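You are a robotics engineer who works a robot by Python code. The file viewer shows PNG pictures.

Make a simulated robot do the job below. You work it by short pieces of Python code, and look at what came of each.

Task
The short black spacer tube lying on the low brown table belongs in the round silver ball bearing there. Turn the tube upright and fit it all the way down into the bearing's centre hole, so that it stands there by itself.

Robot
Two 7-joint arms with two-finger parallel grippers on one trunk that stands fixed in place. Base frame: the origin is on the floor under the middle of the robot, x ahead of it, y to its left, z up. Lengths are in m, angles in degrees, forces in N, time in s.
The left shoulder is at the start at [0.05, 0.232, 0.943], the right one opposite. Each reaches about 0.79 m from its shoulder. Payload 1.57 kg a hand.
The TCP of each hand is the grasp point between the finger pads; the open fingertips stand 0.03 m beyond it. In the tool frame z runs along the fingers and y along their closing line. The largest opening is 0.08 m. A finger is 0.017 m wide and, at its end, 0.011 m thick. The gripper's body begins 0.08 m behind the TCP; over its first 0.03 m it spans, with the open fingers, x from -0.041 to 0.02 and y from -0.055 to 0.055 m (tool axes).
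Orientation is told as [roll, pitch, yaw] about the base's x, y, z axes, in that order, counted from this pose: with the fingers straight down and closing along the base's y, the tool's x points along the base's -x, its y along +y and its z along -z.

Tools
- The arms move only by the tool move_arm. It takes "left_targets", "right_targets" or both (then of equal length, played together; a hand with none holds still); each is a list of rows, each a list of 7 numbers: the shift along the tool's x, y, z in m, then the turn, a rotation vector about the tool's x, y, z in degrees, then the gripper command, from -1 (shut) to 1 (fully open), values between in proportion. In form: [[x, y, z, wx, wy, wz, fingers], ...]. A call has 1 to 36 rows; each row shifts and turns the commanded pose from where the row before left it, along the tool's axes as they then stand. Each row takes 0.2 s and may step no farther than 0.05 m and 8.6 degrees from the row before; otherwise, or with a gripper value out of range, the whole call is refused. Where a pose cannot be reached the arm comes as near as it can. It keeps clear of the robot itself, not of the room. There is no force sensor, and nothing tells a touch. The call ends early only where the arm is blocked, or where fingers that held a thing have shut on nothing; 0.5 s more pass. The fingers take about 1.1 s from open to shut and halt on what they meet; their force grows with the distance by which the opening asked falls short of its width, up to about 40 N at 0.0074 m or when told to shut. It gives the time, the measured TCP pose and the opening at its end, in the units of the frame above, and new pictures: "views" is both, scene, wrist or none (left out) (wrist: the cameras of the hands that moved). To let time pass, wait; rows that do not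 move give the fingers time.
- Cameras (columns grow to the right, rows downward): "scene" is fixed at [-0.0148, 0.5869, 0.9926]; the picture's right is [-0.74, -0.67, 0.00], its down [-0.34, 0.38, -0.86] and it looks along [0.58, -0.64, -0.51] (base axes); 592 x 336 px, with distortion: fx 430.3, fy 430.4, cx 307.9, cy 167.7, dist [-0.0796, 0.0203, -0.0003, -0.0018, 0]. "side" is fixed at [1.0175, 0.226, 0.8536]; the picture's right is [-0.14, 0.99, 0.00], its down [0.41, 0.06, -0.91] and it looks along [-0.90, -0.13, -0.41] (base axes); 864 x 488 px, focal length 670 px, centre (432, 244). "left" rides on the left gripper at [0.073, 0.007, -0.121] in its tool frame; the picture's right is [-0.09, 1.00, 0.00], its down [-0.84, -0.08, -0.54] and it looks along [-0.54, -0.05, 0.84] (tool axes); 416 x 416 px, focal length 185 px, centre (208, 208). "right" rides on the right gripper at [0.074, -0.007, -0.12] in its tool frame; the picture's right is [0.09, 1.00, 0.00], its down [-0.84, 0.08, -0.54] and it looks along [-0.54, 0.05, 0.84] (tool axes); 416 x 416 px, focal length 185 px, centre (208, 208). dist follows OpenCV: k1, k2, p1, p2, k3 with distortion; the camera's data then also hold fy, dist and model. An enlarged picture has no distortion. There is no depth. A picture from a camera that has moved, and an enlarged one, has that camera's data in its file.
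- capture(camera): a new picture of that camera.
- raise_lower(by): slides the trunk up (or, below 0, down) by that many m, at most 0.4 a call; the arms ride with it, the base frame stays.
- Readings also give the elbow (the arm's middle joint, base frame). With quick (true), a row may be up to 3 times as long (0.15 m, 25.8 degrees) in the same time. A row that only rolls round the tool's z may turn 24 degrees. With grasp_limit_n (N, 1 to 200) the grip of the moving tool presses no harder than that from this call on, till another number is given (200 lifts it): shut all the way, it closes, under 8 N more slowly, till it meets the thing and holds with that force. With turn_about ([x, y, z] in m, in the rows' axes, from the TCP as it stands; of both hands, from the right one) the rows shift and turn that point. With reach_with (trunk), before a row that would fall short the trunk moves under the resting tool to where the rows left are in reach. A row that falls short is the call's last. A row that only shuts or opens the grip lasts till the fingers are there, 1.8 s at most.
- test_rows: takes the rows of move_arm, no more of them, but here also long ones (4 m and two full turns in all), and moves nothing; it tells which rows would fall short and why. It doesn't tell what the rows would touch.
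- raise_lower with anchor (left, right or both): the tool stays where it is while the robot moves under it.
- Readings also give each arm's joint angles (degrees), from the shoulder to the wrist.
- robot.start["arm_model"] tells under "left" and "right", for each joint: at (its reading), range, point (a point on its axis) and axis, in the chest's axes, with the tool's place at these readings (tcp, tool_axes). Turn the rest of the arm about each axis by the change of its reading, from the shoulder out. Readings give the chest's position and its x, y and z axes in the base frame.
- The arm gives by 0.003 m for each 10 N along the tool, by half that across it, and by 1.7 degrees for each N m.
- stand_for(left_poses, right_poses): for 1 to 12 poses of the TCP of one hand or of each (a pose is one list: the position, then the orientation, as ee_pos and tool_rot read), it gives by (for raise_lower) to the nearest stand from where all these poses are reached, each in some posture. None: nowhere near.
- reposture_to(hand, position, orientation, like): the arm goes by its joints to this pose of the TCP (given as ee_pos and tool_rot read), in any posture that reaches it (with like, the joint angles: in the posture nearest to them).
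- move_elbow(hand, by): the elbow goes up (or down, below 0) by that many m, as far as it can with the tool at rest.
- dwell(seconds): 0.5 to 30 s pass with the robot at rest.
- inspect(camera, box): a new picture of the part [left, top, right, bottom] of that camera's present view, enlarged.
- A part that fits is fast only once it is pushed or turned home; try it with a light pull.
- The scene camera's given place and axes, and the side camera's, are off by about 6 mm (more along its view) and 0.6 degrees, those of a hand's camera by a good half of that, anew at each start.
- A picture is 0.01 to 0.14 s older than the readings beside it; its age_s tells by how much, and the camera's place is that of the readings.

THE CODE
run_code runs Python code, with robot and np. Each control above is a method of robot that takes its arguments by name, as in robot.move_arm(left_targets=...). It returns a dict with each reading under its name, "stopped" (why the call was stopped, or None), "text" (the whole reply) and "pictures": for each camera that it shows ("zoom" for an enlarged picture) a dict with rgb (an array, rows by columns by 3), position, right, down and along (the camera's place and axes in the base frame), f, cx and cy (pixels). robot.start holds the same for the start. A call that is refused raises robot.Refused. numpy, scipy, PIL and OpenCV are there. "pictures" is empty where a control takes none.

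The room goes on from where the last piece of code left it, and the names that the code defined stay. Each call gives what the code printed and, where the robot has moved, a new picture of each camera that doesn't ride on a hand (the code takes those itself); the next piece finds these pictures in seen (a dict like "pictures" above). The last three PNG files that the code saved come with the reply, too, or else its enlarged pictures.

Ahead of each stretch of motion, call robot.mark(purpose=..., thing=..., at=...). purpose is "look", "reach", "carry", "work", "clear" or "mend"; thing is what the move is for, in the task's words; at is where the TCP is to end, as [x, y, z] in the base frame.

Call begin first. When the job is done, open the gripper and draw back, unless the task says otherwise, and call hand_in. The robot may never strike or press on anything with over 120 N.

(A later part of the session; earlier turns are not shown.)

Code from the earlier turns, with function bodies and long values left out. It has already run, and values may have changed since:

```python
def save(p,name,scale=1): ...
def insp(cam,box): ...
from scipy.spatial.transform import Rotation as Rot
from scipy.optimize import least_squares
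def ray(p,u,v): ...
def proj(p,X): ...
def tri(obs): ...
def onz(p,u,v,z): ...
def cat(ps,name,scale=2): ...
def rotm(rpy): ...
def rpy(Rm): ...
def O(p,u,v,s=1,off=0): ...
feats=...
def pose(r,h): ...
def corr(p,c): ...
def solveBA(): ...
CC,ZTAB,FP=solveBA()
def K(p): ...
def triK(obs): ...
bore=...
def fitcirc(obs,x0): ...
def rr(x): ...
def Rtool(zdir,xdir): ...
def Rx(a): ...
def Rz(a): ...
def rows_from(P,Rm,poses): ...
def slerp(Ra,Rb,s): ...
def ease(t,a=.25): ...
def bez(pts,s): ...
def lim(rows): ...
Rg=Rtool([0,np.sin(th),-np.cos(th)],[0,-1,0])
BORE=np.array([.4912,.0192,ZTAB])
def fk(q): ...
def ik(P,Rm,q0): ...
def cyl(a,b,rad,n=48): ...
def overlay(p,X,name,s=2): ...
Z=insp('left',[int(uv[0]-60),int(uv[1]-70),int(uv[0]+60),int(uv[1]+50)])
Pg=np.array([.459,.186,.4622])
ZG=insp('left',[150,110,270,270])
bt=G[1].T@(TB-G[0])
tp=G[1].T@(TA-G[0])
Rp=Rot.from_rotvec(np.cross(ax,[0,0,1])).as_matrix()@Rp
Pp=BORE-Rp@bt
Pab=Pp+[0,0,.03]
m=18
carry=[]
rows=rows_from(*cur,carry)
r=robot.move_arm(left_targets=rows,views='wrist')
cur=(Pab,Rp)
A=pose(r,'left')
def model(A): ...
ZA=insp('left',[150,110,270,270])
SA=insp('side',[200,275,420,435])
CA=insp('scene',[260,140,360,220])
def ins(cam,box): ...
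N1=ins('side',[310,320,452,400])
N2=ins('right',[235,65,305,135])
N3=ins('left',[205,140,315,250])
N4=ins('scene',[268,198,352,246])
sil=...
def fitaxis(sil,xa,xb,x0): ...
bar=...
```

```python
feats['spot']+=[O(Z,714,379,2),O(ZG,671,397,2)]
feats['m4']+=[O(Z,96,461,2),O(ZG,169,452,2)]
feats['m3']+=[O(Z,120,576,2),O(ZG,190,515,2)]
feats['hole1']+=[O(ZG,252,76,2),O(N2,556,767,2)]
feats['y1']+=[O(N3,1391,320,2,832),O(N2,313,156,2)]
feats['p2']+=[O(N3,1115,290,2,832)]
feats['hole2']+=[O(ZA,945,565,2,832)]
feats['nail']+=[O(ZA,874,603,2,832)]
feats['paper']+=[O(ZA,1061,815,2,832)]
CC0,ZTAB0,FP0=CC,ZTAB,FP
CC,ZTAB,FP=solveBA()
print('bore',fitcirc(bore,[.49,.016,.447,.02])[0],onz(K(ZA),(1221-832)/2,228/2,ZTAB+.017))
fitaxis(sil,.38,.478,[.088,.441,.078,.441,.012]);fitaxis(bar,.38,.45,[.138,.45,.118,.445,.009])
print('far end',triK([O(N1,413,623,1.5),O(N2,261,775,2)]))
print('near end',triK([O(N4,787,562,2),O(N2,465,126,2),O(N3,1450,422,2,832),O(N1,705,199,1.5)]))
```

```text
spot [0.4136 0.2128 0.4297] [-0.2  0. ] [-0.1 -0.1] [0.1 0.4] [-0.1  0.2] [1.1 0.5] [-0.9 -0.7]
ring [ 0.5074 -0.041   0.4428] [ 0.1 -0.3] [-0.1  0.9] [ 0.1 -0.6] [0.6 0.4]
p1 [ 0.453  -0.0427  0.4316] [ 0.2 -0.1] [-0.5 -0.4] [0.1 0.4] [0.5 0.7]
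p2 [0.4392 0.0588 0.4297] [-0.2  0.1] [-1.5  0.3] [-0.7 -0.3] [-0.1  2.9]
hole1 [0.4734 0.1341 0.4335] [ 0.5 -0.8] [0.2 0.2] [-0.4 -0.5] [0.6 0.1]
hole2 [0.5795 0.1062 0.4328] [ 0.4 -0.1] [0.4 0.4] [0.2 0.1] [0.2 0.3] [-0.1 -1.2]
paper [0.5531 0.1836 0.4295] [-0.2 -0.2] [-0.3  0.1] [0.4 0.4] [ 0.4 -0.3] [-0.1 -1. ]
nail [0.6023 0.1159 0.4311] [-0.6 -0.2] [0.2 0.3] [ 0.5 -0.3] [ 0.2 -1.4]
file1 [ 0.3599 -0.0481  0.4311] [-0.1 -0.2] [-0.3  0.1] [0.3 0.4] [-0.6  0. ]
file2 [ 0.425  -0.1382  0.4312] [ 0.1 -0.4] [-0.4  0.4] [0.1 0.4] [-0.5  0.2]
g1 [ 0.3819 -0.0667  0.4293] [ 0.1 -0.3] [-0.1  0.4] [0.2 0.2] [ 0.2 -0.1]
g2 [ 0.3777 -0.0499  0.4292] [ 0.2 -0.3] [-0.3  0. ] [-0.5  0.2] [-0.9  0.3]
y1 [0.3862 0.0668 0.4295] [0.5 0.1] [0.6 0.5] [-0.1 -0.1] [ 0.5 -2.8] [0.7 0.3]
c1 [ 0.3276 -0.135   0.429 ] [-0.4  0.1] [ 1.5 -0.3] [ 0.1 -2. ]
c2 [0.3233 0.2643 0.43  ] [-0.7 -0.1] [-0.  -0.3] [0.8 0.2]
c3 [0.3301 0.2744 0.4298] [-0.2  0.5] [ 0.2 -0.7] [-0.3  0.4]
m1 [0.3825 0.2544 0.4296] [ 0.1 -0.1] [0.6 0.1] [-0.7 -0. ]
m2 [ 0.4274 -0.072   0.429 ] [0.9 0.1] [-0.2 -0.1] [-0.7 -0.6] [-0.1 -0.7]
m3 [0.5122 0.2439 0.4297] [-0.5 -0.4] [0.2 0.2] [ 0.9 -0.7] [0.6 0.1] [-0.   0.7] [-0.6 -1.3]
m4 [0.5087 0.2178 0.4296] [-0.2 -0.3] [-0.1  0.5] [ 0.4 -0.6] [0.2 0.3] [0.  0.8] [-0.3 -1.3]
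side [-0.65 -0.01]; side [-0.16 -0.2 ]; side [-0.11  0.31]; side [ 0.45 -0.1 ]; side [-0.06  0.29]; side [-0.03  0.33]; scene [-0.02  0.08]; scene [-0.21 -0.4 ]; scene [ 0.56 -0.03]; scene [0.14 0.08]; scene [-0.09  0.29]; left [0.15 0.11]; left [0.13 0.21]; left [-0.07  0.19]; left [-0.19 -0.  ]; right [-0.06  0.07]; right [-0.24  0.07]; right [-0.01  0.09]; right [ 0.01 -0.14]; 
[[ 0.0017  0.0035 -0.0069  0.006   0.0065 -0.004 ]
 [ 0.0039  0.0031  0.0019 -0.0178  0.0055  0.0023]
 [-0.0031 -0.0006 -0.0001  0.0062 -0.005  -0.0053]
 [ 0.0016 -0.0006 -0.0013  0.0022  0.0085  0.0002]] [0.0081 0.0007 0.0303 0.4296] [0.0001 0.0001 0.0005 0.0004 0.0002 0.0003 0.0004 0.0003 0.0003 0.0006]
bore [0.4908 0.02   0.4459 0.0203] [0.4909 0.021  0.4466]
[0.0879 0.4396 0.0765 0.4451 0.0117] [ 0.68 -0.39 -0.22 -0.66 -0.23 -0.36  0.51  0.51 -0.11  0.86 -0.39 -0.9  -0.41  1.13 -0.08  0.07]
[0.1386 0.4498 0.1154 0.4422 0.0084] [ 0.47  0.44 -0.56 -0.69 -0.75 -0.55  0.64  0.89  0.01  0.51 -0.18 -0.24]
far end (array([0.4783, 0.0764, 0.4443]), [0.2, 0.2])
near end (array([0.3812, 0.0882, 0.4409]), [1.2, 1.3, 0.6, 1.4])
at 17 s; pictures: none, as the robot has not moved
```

```python
TA=np.array([.381,.088,.4413]);TB=np.array([.478,.0765,.4442])
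t=(TB-TA)/np.linalg.norm(TB-TA);nrm=np.array([0,0,1.])-t*t[2];nrm/=np.linalg.norm(nrm)
th=np.radians(17)
Rg=Rtool(t*np.sin(th)-nrm*np.cos(th),-t)
Cg=(TA+TB)/2-.010*t
low=lambda P,Rm:min((P+Rm@[sx*.0085,sy*.02,.03])[2] for sx in(-1,1) for sy in(-1,1))
d=(ZTAB+.002-low(Cg,Rg))/(-Rg[2,2]);Pg=Cg-d*Rg[:,2]
print(Pg,rpy(Rg),d,low(Pg,Rg))
Ppre=Pg-.04*Rg[:,2]
cur=(A[0],A[1])
n=18
reach=[(bez([cur[0],cur[0]+[-.05,0,0],Ppre-.03*Rg[:,2],Ppre],ease(i/n)),slerp(cur[1],Rg,ease(i/n)),-.2) for i in range(1,n+1)]
rows=rows_from(*cur,reach);print(lim(rows))
BORE=np.array([.4908,.0203,ZTAB]);bt=Rg.T@(TB-Pg);tp=Rg.T@(TA-Pg)
def place_pose(psi,bt,tp):
    R0_=rotm([0,73,90+psi]);ax=R0_@(tp-bt);ax/=np.linalg.norm(ax)
    c=np.cross(ax,[0,0,1]);s=np.linalg.norm(c)
    Rp=Rot.from_rotvec(c/max(s,1e-9)*np.arctan2(s,ax[2])).as_matrix()@R0_
    return BORE-Rp@bt,Rp
for psi in (10,15,20):
    Pp,Rp=place_pose(psi,bt,tp);Pab=Pp+[0,0,.03];m=12
    carry=[(bez([Pg,Pg+[0,0,.08],Pab+[-.01,.01,.02],Pab],i/m),slerp(Rg,Rp,np.clip((i-1)/(m-1),0,1)),-1) for i in range(1,m+1)]
    full=reach+[(Pg,Rg,-.2)]+carry+[(Pp,Rp,-1)]
    print(psi,Pp,rpy(Rp),robot.test_rows(left_targets=rows_from(*cur,full))['text'])
    q=np.array(r['left_joint angles'])
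    for i,(P,Rm,g) in enumerate(full):
        q=ik(P,Rm,q)
        if (psi==15 and i%3==0) or i==len(full)-1: print('  ',i,q.round(0),'elbow',fk(q)[2][3].round(3),'wrist',fk(q)[2][5].round(3),'cam',(P+Rm@[.073,.007,-.121]).round(3))
```

```text
[0.4128 0.0842 0.4627] [ -0.     -18.7006  -6.7612] 0.021389536536221197 0.4315720598321333
(np.float64(0.010143870062221165), np.float64(7.7826943865584415))
10 [0.4872 0.0404 0.4947] [  0.  73. 100.] every row is in reach
   31 [  36.   18.  -60.   40.  -41.   55. -118.] elbow [0.228 0.306 0.719] wrist [0.452 0.238 0.556] cam [0.464 0.132 0.6  ]
15 [0.4855 0.0401 0.4947] [  0.  73. 105.] every row is in reach
   0 [ 61.  33. -82.  79. -89.  58. -54.] elbow [0.277 0.376 0.82 ] wrist [0.481 0.188 0.75 ] cam [0.472 0.081 0.708]
   3 [ 63.  33. -85.  84. -94.  60. -59.] elbow [0.279 0.378 0.826] wrist [0.465 0.173 0.756] cam [0.44  0.073 0.704]
   6 [  65.   33.  -91.   91. -104.   61.  -67.] elbow [0.283 0.378 0.833] wrist [0.431 0.146 0.756] cam [0.385 0.067 0.686]
   9 [  66.   32.  -98.   97. -115.   63.  -75.] elbow [0.288 0.37  0.835] wrist [0.394 0.121 0.745] cam [0.337 0.071 0.658]
   12 [  67.   29. -106.  101. -128.   63.  -83.] elbow [0.294 0.358 0.834] wrist [0.359 0.102 0.724] cam [0.305 0.086 0.623]
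   15 [  68.   26. -112.  101. -138.   63.  -89.] elbow [0.299 0.347 0.832] wrist [0.337 0.094 0.704] cam [0.294 0.102 0.597]
   18 [  64.   23. -114.   92. -141.   57.  -93.] elbow [0.297 0.329 0.813] wrist [0.346 0.092 0.662] cam [0.306 0.104 0.554]
   21 [  66.   30. -104.   93. -118.   52.  -96.] elbow [0.291 0.363 0.832] wrist [0.393 0.125 0.712] cam [0.333 0.097 0.617]
   24 [  59.   34.  -90.   82.  -87.   47. -104.] elbow [0.27  0.379 0.811] wrist [0.446 0.18  0.708] cam [0.384 0.098 0.655]
   27 [  47.   31.  -74.   68.  -62.   46. -109.] elbow [0.244 0.37  0.767] wrist [0.462 0.222 0.657] cam [0.431 0.111 0.657]
   30 [  33.   26.  -60.   59.  -42.   43. -109.] elbow [0.207 0.345 0.719] wrist [0.434 0.234 0.586] cam [0.454 0.129 0.63 ]
   31 [  32.   21.  -58.   49.  -41.   48. -115.] elbow [0.21  0.321 0.711] wrist [0.434 0.234 0.556] cam [0.454 0.129 0.6  ]
20 [0.4838 0.0395 0.4947] [ -0.  73. 110.] every row is in reach
   31 [  28.   22.  -56.   55.  -42.   40. -114.] elbow [0.193 0.33  0.703] wrist [0.415 0.228 0.556] cam [0.445 0.126 0.6  ]
at 17 s; pictures: scene, side
```

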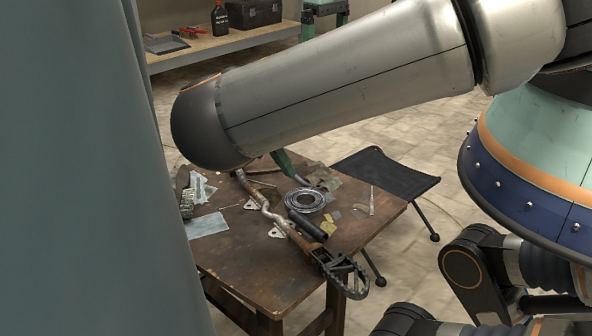

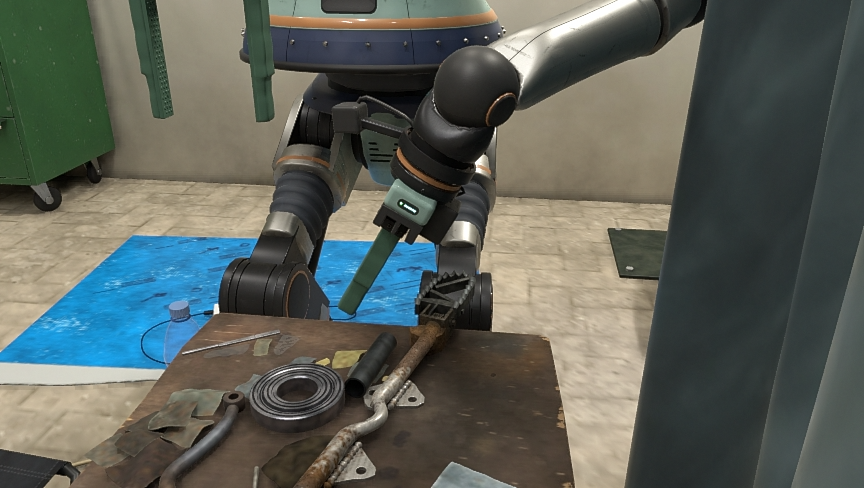

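```python
robot.mark(purpose='mend',thing='black spacer tube',at=[float(v) for v in Pg])
r=robot.move_arm(left_targets=rows);print(r['text'])
cur=(Ppre,Rg);A=pose(r,'left');print(Ppre,rpy(Rg))
def fingers(P,Rm,w):
    return np.array([P+Rm@[x,sy*(w/2+y),.03] for sy in(-1,1) for x in np.linspace(-.0085,.0085,8) for y in(0,.0115)])
ZP=ins('left',[140,110,290,260])
overlay(ZP,np.concatenate([cyl(TA,TB,.012),fingers(Pg,Rg,A[2])]),'a.png',2.5)
SP=ins('side',[300,305,460,405])
overlay(SP,np.concatenate([cyl(TA,TB,.012),fingers(Pg,Rg,A[2]),fingers(*A)]),'b.png',1.7)
```

```text
time: 20.5
left_ee_pos: [0.4007, 0.0858, 0.5004]
left_tool_rot: [0.2, -18.8, -7.0]
left_width: 0.0322
left_joint angles: [67.0, 26.2, -111.9, 100.9, -139.9, 62.4, -92.2]
left_elbow: [0.3006, 0.3418, 0.8294]
right_ee_pos: [0.4892, -0.0335, 0.7489]
right_tool_rot: [0.1, 0.0, -0.1]
right_width: 0.0803
right_joint angles: [94.7, 12.7, -94.0, 75.8, -84.8, 88.3, -117.1]
right_elbow: [0.3425, -0.2783, 0.9653]
left joints allow a turn about the tool's z of: [110.0, -300.0]
trunk travel left (down, up): [-0.112, 0.33]
chest position: [-0.0003, 0.0006, 0.9431]
chest axes: [[1.0, 0.0, 0.0], [0.0, 1.0, 0.0], [0.0, 0.0, 1.0]]
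[0.4    0.0857 0.5006] [ -0.     -18.7006  -6.7612]
at 20 s; pictures: scene, side, a.png, b.png
```

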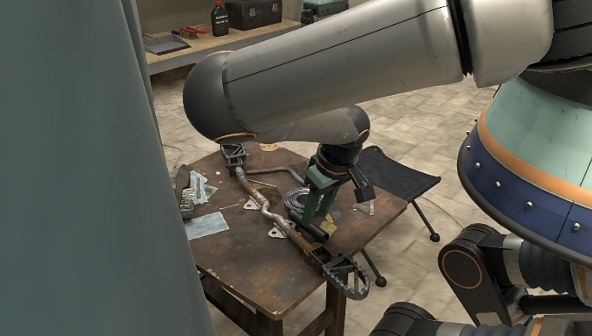

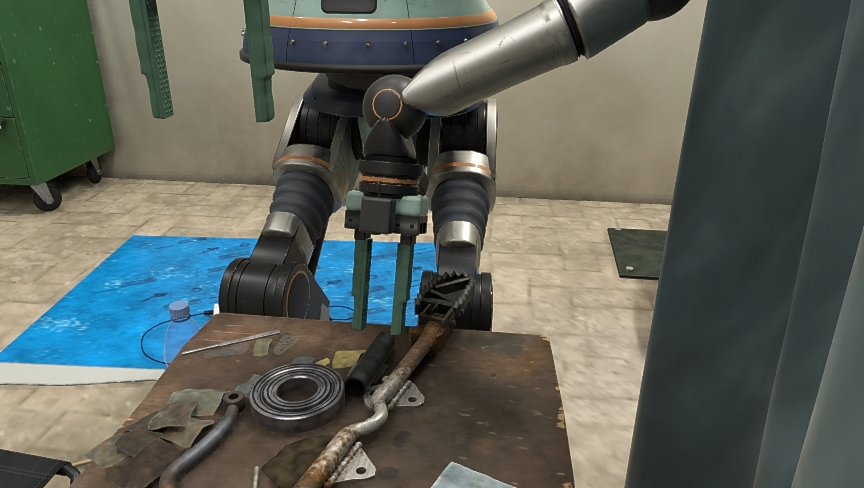

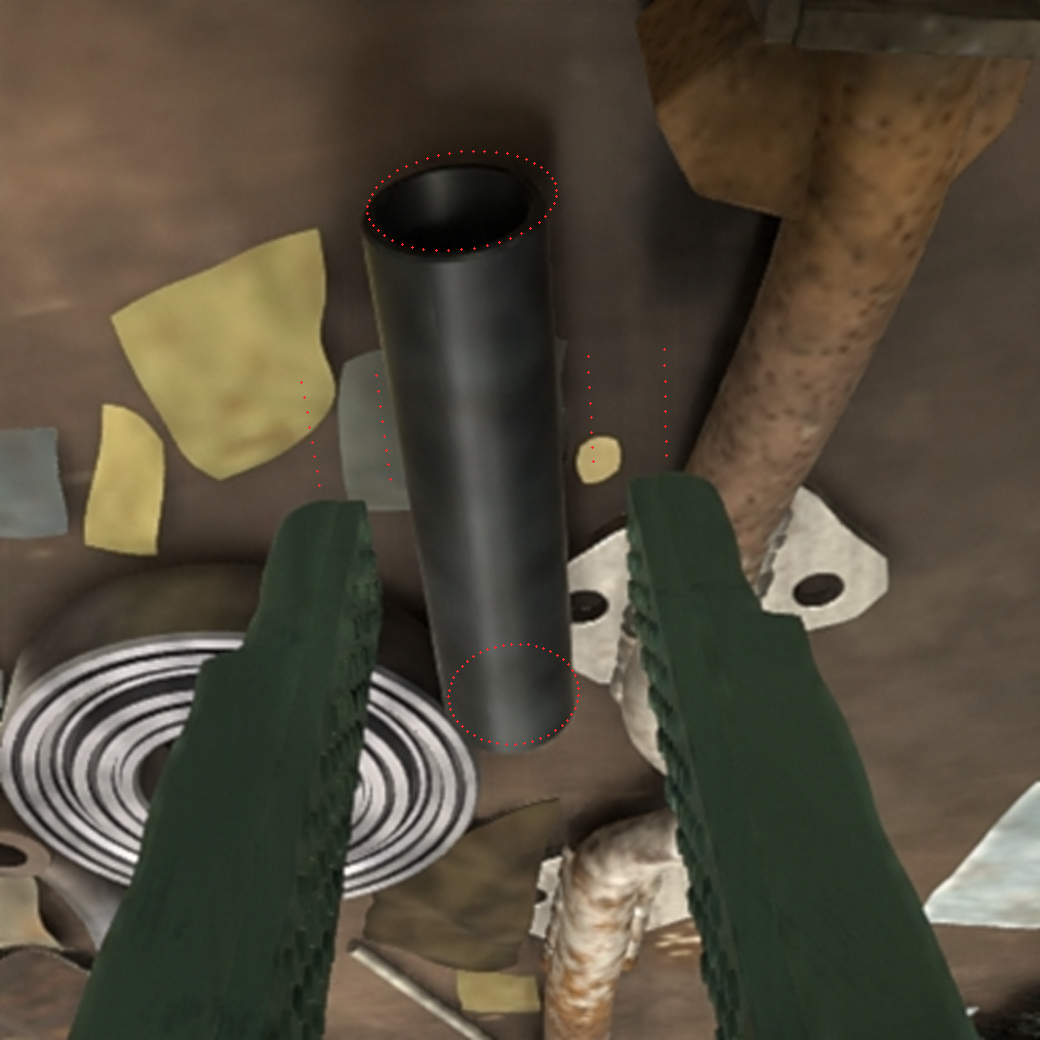

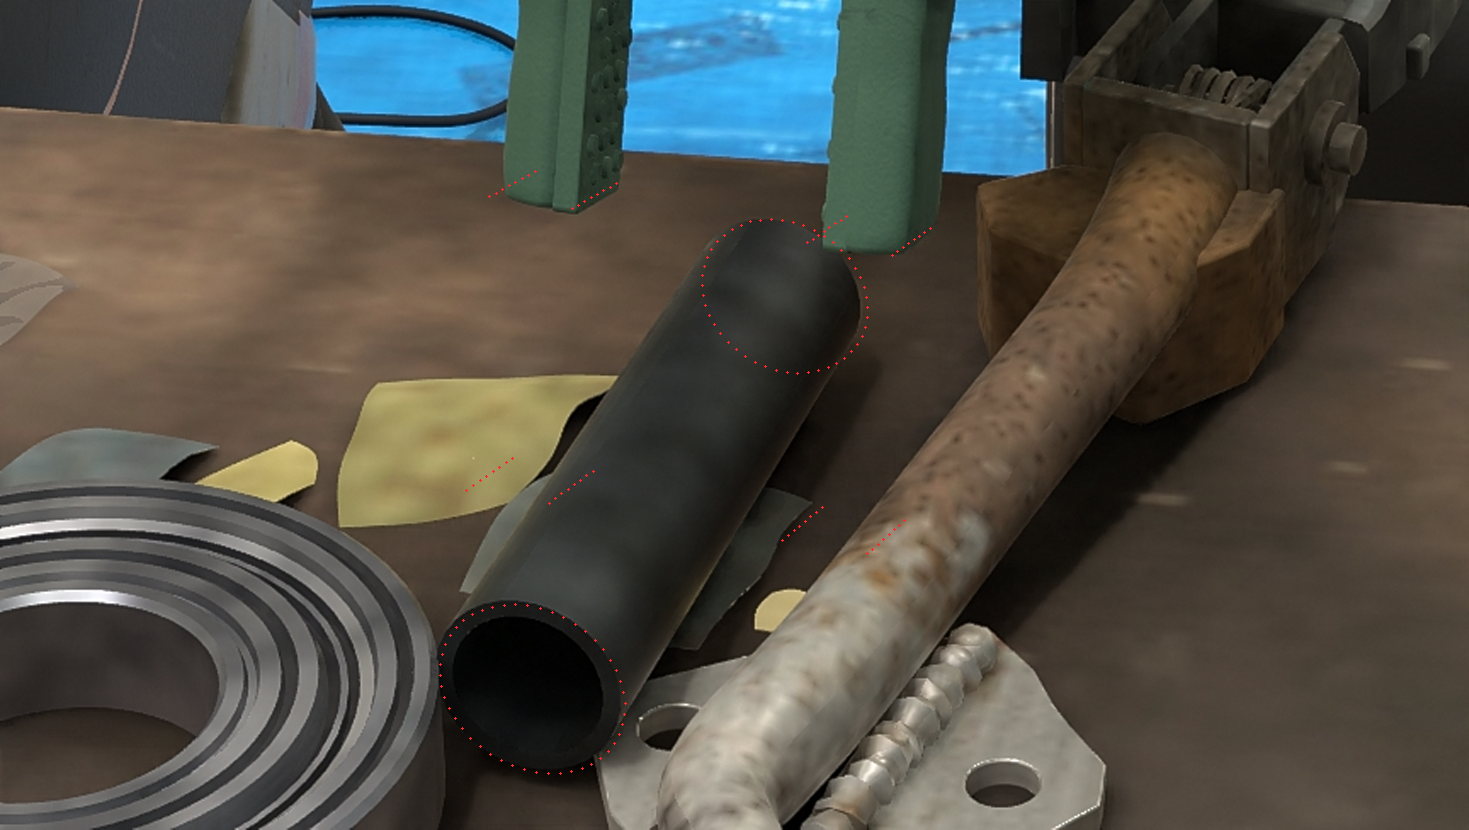

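```python
Pg=Pg+[0,-.0012,.0003]
n=6
ps=[(Ppre+(Pg-Ppre)*ease(i/n,.35),Rg,-.2) for i in range(1,n+1)]+[(Pg,Rg,-1)]
robot.mark(purpose='mend',thing='black spacer tube',at=[float(v) for v in Pg])
r=robot.move_arm(left_targets=rows_from(*cur,ps));print(r['text'])
cur=(Pg,Rg);G=pose(r,'left');print(Pg)
ZG2=ins('left',[150,100,270,260])
overlay(ZG2,cyl(TA,TB,.012),'a.png')
SG=ins('side',[300,305,460,405])
overlay(SG,np.concatenate([cyl(TA,TB,.012),fingers(*G)]),'b.png',1.7)
```

```text
time: 22.4
left_ee_pos: [0.4134, 0.0816, 0.4637]
left_tool_rot: [0.0, -18.6, -6.6]
left_width: 0.0229
left_joint angles: [63.2, 22.6, -112.6, 91.5, -140.9, 57.6, -93.6]
left_elbow: [0.296, 0.3291, 0.8096]
right_ee_pos: [0.4892, -0.0335, 0.7489]
right_tool_rot: [0.1, 0.0, -0.1]
right_width: 0.0803
right_joint angles: [94.7, 12.7, -94.0, 75.8, -84.8, 88.3, -117.1]
right_elbow: [0.3425, -0.2783, 0.9653]
left joints allow a turn about the tool's z of: [100.0, -300.0]
trunk travel left (down, up): [-0.112, 0.33]
chest position: [-0.0003, 0.0006, 0.9431]
chest axes: [[1.0, 0.0, 0.0], [0.0, 1.0, 0.0], [0.0, 0.0, 1.0]]
[0.4128 0.083  0.463 ]
at 22 s; pictures: scene, side, a.png, b.png
```

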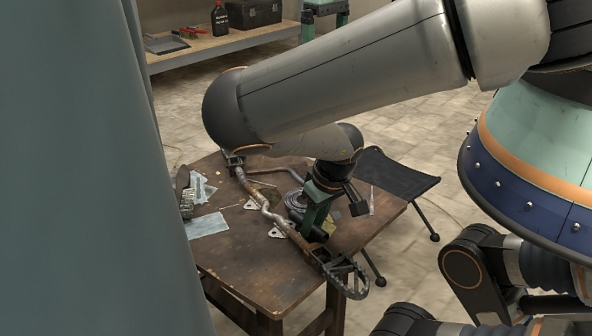

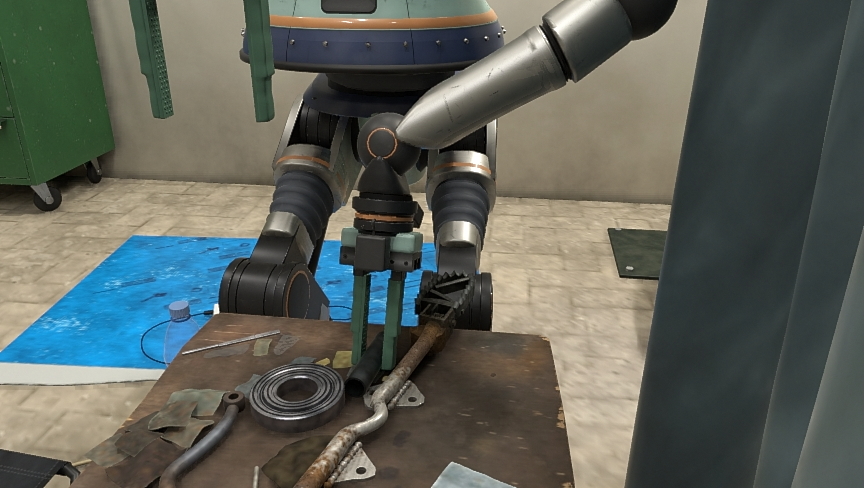

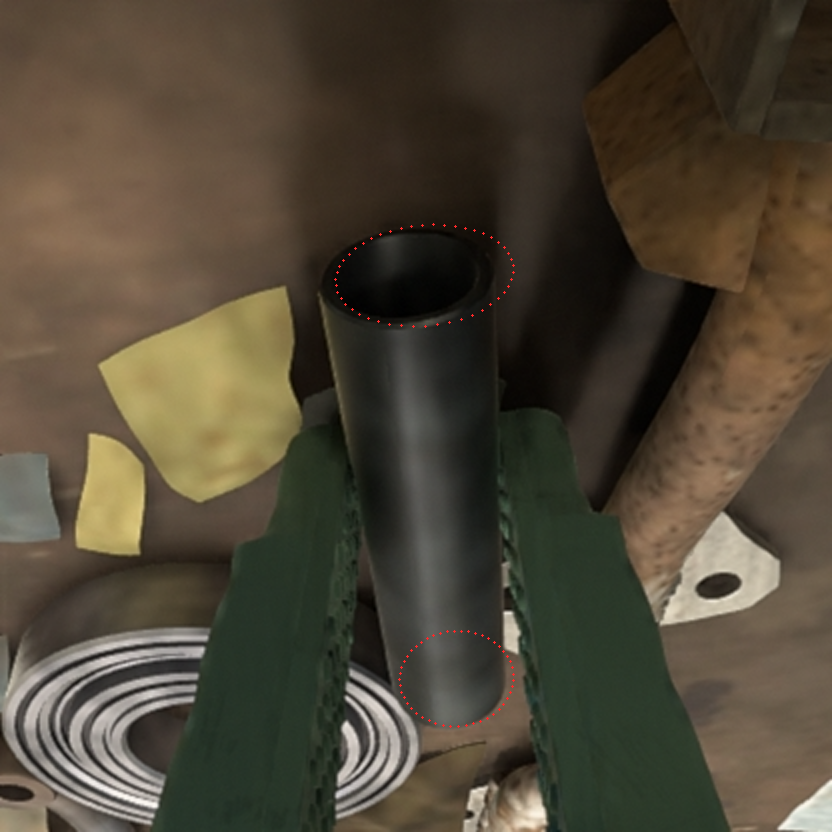

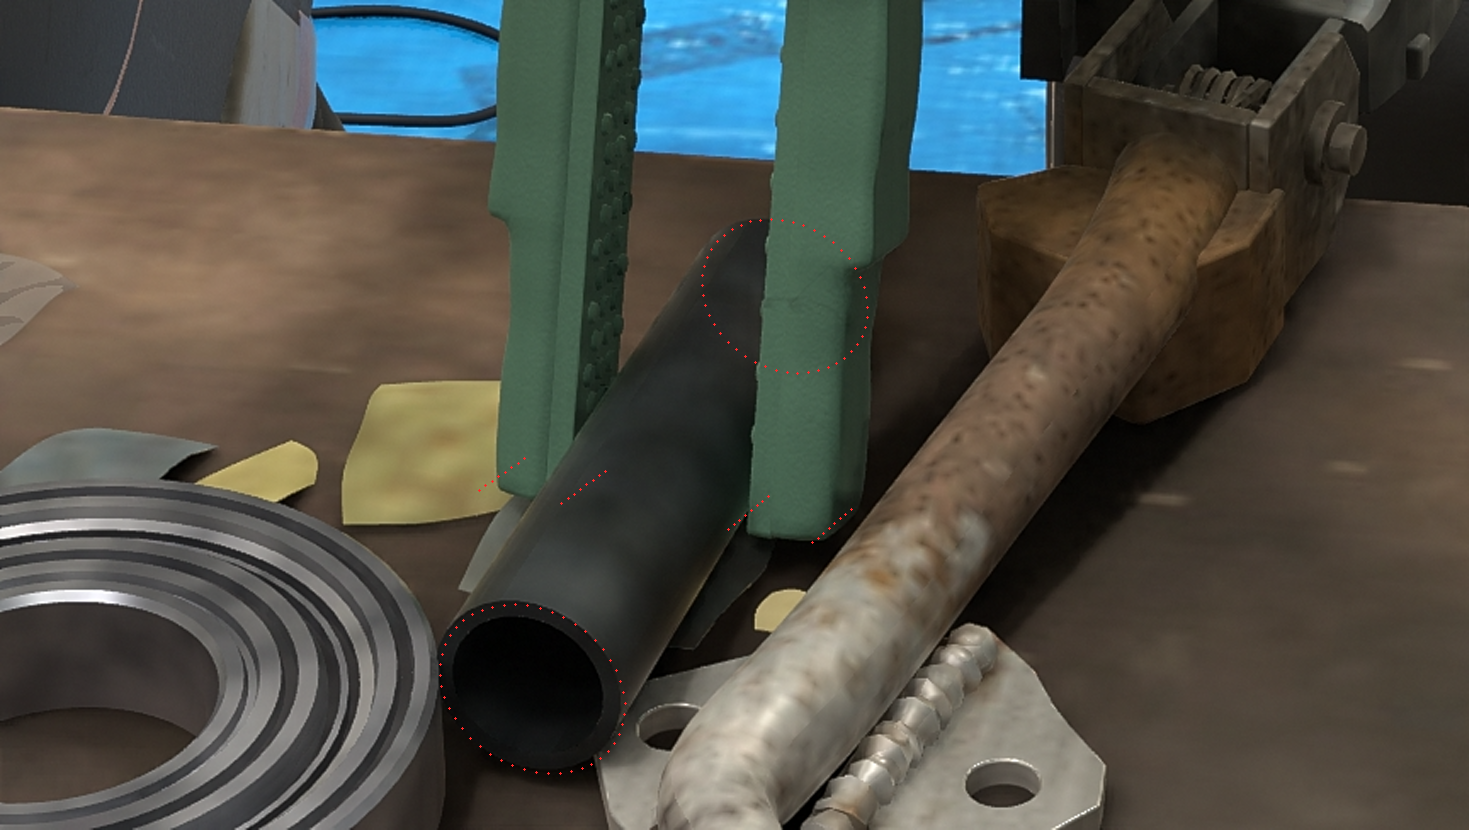

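```python
Pl=Pg+[0,0,.03]
n=5
ps=[(Pg+(Pl-Pg)*ease(i/n,.4),Rg,-1) for i in range(1,n+1)]
robot.mark(purpose='carry',thing='black spacer tube',at=[0.4855,0.0401,0.4947])
r=robot.move_arm(left_targets=rows_from(*cur,ps));print(r['text'])
cur=(Pl,Rg);A=pose(r,'left')
ZL1=ins('left',[150,100,270,260])
SL=ins('side',[300,290,470,405])
cat([ZG2,ZL1],'a.png');save(SL,'b.png',1.5)
```

```text
time: 23.9
left_ee_pos: [0.4143, 0.0831, 0.4952]
left_tool_rot: [0.0, -18.7, -6.7]
left_width: 0.0228
left_joint angles: [66.8, 24.8, -111.5, 97.1, -138.4, 60.9, -93.9]
left_elbow: [0.2994, 0.3378, 0.8291]
right_ee_pos: [0.4893, -0.0335, 0.7489]
right_tool_rot: [0.1, 0.0, -0.1]
right_width: 0.0803
right_joint angles: [94.7, 12.7, -93.9, 75.8, -84.8, 88.3, -117.1]
right_elbow: [0.3425, -0.2783, 0.9653]
left joints allow a turn about the tool's z of: [100.0, -300.0]
trunk travel left (down, up): [-0.112, 0.33]
chest position: [-0.0002, 0.0006, 0.9431]
chest axes: [[1.0, 0.0, -0.0001], [0.0, 1.0, 0.0], [0.0001, 0.0, 1.0]]
at 24 s; pictures: scene, side, a.png, b.png
```

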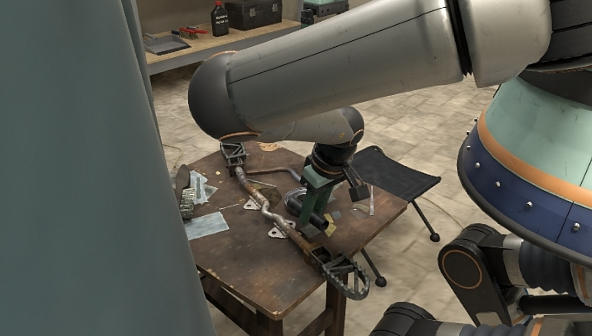

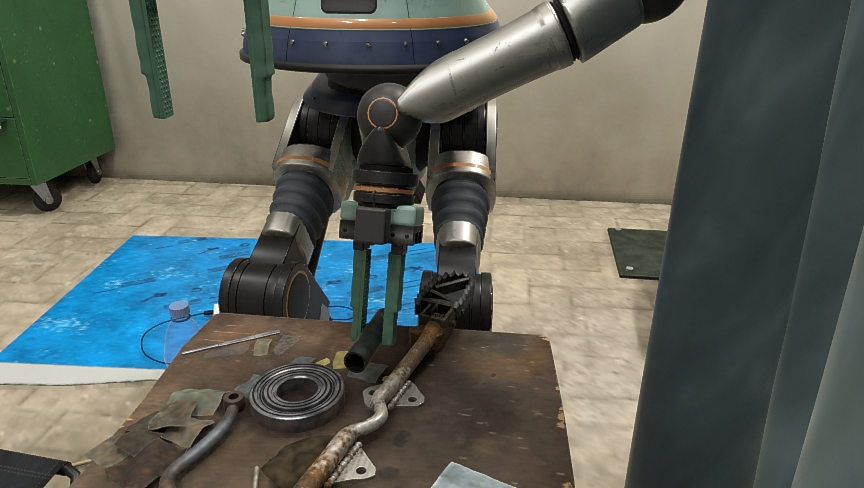

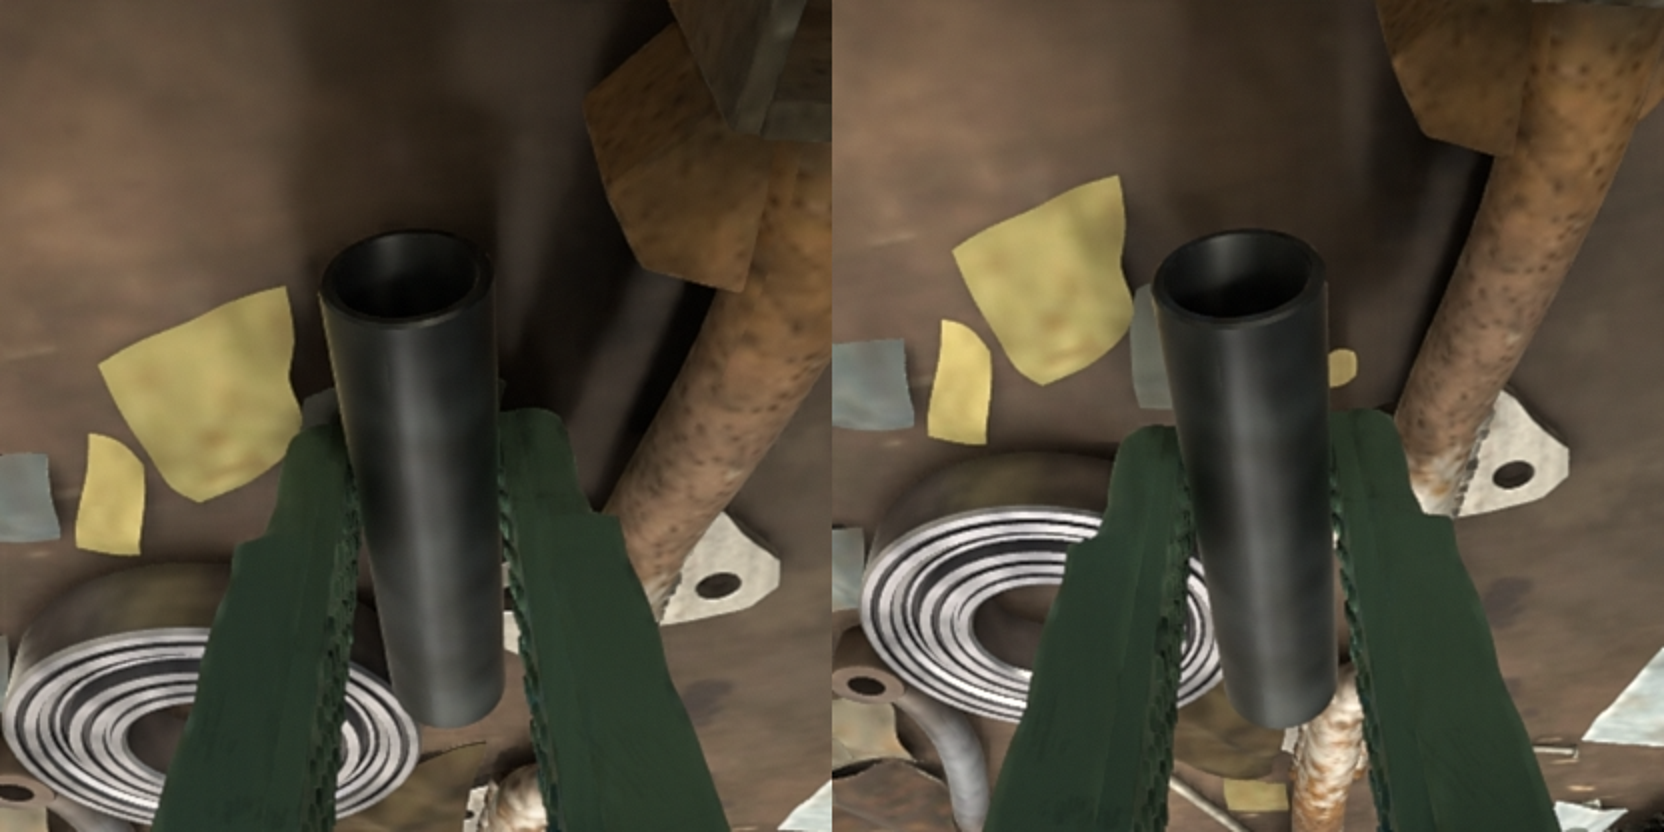

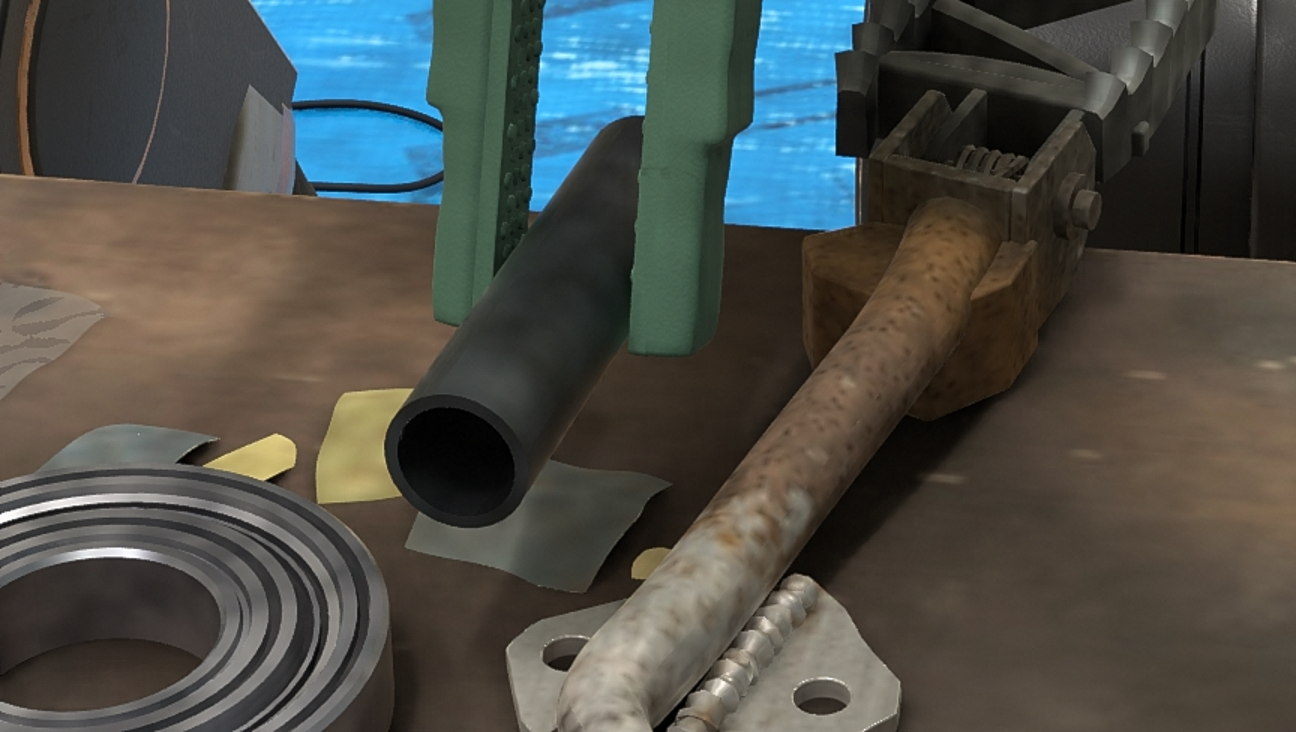

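```python
bt=G[1].T@(TB-G[0]);tp=G[1].T@(TA-G[0]);bt[1]=0;tp[1]=0
Pp,Rp=place_pose(15,bt,tp);Pab=Pp+[0,0,.028]
print(bt,tp,Pp,rpy(Rp))
m=26
carry=[]
for i in range(1,m+1):
    s=ease(i/m,.2)
    carry.append((bez([Pl,Pl+[.012,-.012,.042],Pab+[-.02,.004,.022],Pab],s),slerp(Rg,Rp,ease(i/m,.2)),-1))
rows=rows_from(*cur,carry);print(lim(rows))
q=np.array(r['left_joint angles'])
for P,Rm,g in carry[1::2]:
    c=cyl(P+Rm@tp,P+Rm@bt,.012);q=ik(P,Rm,q)
    body=np.array([P+Rm@[-.041,y,z] for y in(-.055,.055) for z in(-.08,-.12)])
    print(P.round(3),'low',c[c[:,2].argmin()].round(3),'cam',(P+Rm@[.073,.007,-.121]).round(3),'body',body[body[:,2].argmin()].round(3),'elb',fk(q)[2][3].round(3))
print(robot.test_rows(left_targets=rows)['text'])
```

```text
[-0.0552  0.      0.0391] [0.0383 0.     0.0107] [0.4853 0.041  0.4937] [  0.      73.1006 105.    ]
(np.float64(0.005863031708882892), np.float64(6.44460749156346))
[0.413 0.082 0.495] low [0.38  0.085 0.461] cam [0.309 0.102 0.588] body [0.433 0.138 0.582] elb [0.299 0.342 0.827]
[0.416 0.08  0.502] low [0.478 0.078 0.465] cam [0.316 0.098 0.6  ] body [0.437 0.144 0.583] elb [0.297 0.35  0.83 ]
[0.421 0.076 0.511] low [0.479 0.077 0.468] cam [0.329 0.094 0.617] body [0.44  0.152 0.581] elb [0.291 0.36  0.83 ]
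[0.427 0.071 0.519] low [0.479 0.076 0.469] cam [0.346 0.092 0.633] body [0.443 0.158 0.576] elb [0.285 0.369 0.827]
[0.434 0.067 0.525] low [0.479 0.072 0.469] cam [0.363 0.092 0.645] body [0.443 0.162 0.569] elb [0.277 0.375 0.819]
[0.442 0.061 0.53 ] low [0.479 0.066 0.468] cam [0.381 0.094 0.653] body [0.441 0.162 0.56 ] elb [0.269 0.378 0.808]
[0.45  0.057 0.532] low [0.479 0.059 0.467] cam [0.398 0.097 0.658] body [0.437 0.16  0.55 ] elb [0.26  0.377 0.794]
[0.458 0.052 0.533] low [0.479 0.05  0.465] cam [0.414 0.103 0.658] body [0.432 0.154 0.54 ] elb [0.25  0.374 0.778]
[0.466 0.048 0.533] low [0.48  0.038 0.463] cam [0.428 0.109 0.654] body [0.427 0.145 0.529] elb [0.239 0.369 0.761]
[0.474 0.045 0.53 ] low [0.481 0.028 0.461] cam [0.44  0.117 0.647] body [0.42  0.135 0.52 ] elb [0.228 0.361 0.745]
[0.481 0.042 0.526] low [0.481 0.019 0.459] cam [0.449 0.124 0.637] body [0.414 0.123 0.512] elb [0.216 0.352 0.729]
[0.484 0.041 0.523] low [0.482 0.014 0.458] cam [0.453 0.129 0.63 ] body [0.41  0.115 0.507] elb [0.208 0.345 0.72 ]
[0.485 0.041 0.522] low [0.491 0.008 0.458] cam [0.454 0.131 0.627] body [0.515 0.141 0.506] elb [0.205 0.343 0.717]
every row is in reach
at 24 s; pictures: scene, side
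```

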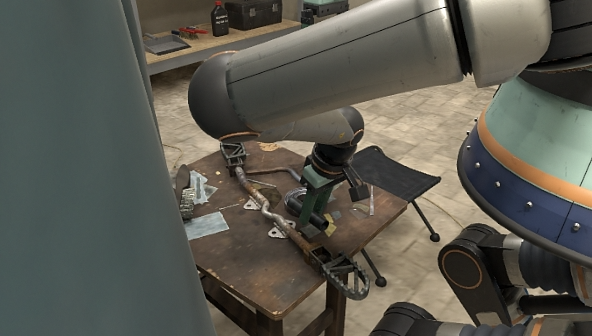

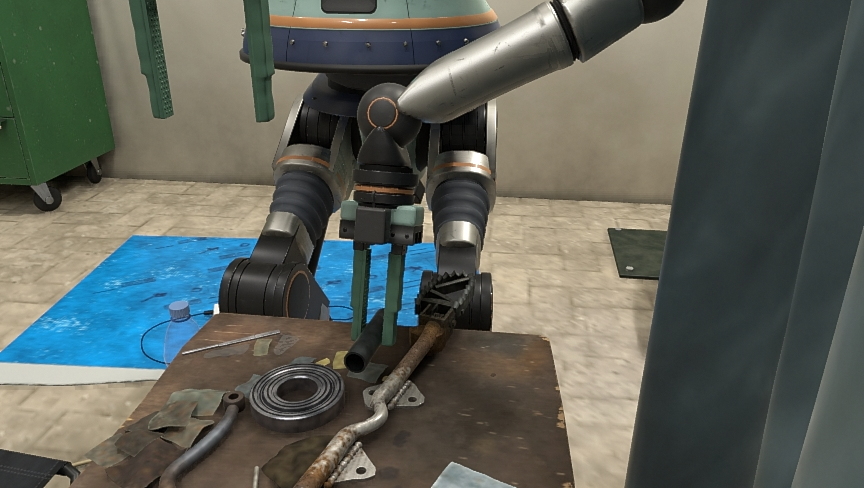

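```python
robot.mark(purpose='carry',thing='black spacer tube',at=[float(v) for v in Pp])
r=robot.move_arm(left_targets=rows);print(r['text'])
cur=(Pab,Rp);A=pose(r,'left');print(Pab)
ZA2=ins('left',[150,100,270,260])
cat([ZL1,ZA2],'a.png')
SA=ins('side',[200,275,420,435])
overlay(SA,model(A),'b.png',1.8)
CA=ins('scene',[260,140,360,220])
overlay(CA,model(A),'c.png',2.2)
```

```text
time: 29.4
left_ee_pos: [0.4866, 0.0419, 0.5222]
left_tool_rot: [0.3, 73.3, 105.4]
left_width: 0.0228
left_joint angles: [32.9, 25.3, -59.6, 57.4, -41.2, 44.1, -110.2]
left_elbow: [0.2072, 0.3414, 0.7208]
right_ee_pos: [0.4893, -0.0335, 0.7489]
right_tool_rot: [0.1, 0.0, -0.1]
right_width: 0.0803
right_joint angles: [94.7, 12.7, -93.9, 75.8, -84.8, 88.3, -117.1]
right_elbow: [0.3425, -0.2783, 0.9653]
left joints allow a turn about the tool's z of: [70.0, -330.0]
trunk travel left (down, up): [-0.112, 0.33]
chest position: [-0.0002, 0.0006, 0.9431]
chest axes: [[1.0, 0.0, -0.0001], [0.0, 1.0, 0.0], [0.0001, 0.0, 1.0]]
[0.4853 0.041  0.5217]
at 29 s; pictures: scene, side, a.png, b.png, c.png
```

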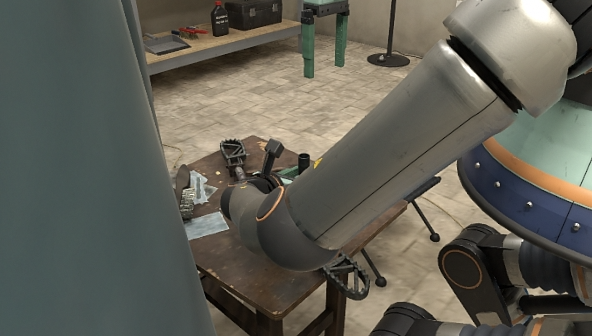

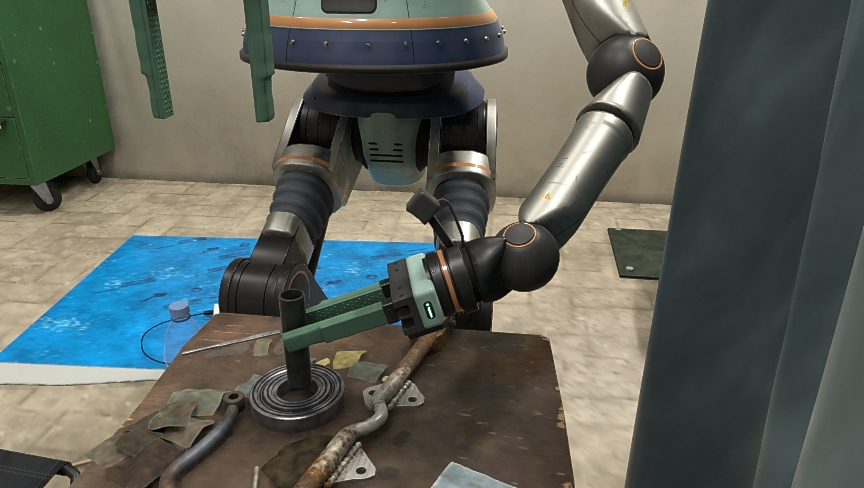

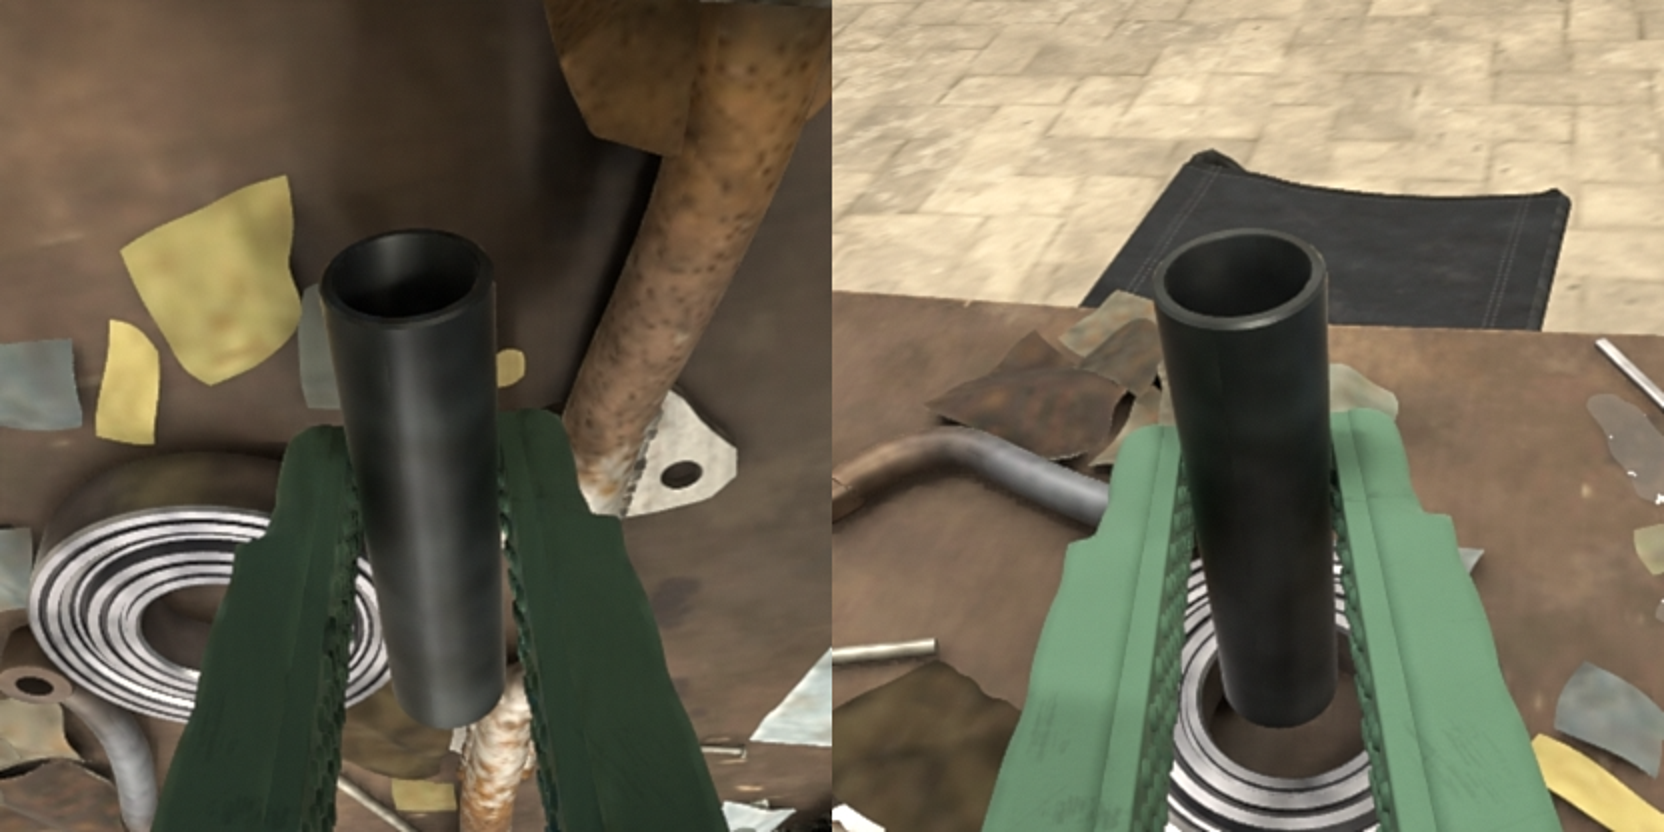

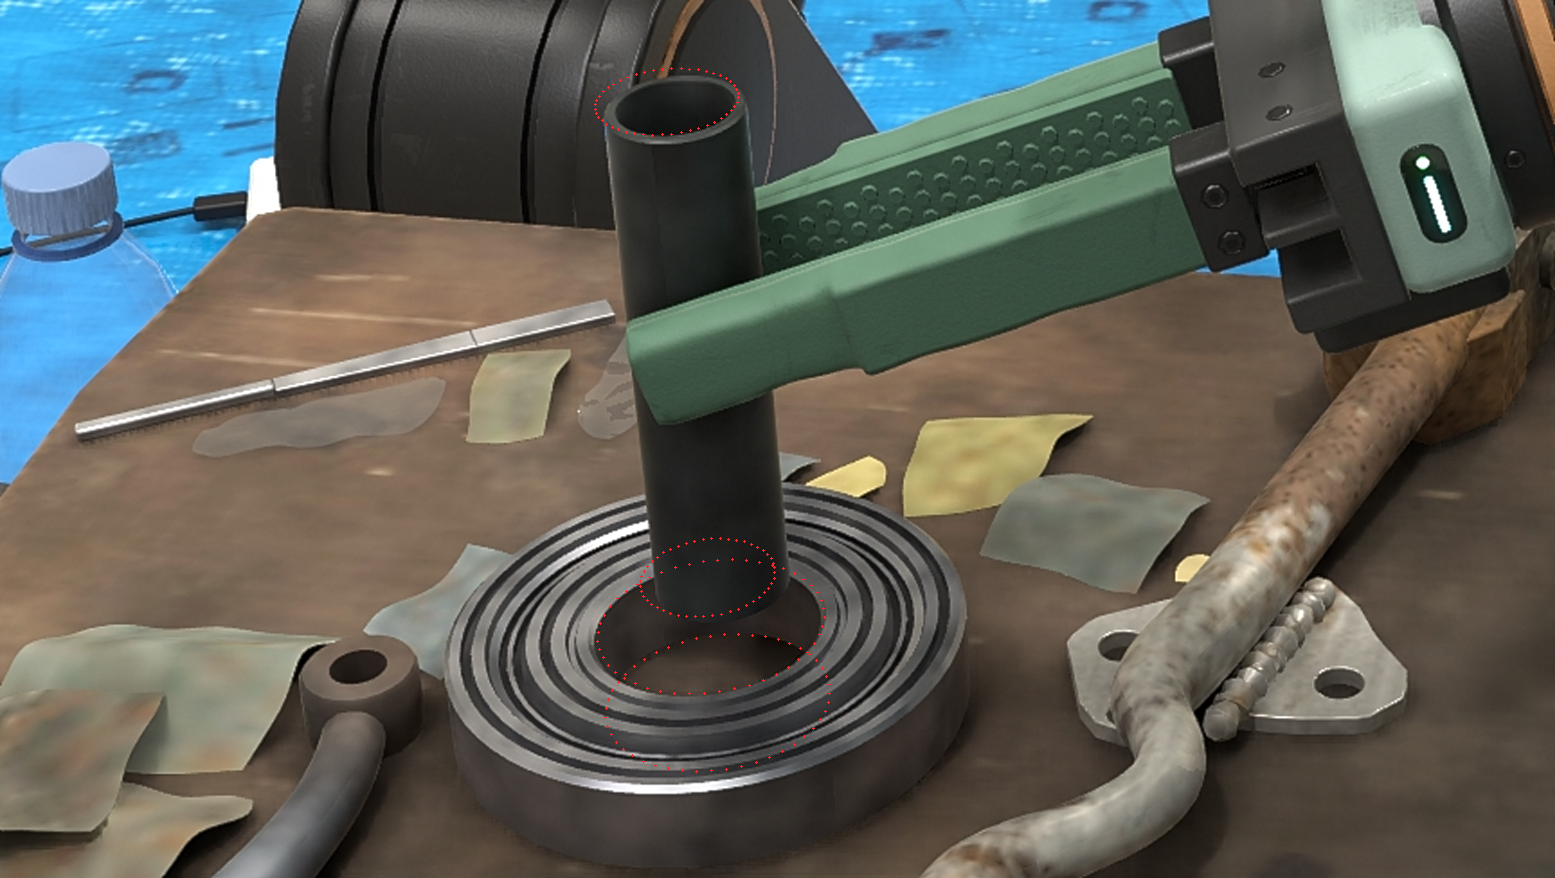

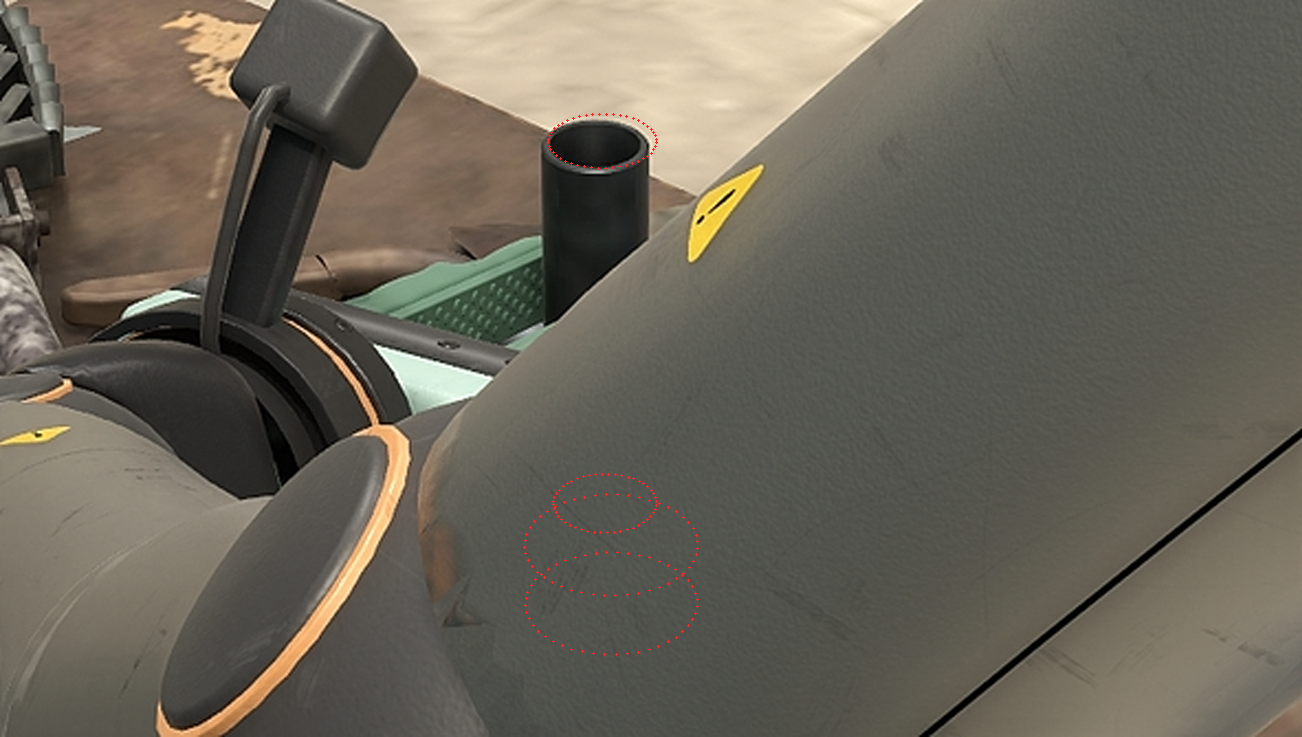

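```python
RA=ins('right',[200,100,270,170]);overlay(RA,model(A),'a.png',2.5)
SB=ins('side',[225,345,369,426]);save(SB,'b.png',1.7)
ST=ins('side',[225,275,369,356]);save(ST,'c.png',1.7)
print(A[0]+A[1]@tp,A[0]+A[1]@bt)
```

```text
[0.4922 0.0214 0.5558] [0.4921 0.021  0.4581]
at 29 s; pictures: a.png, b.png, c.png
```

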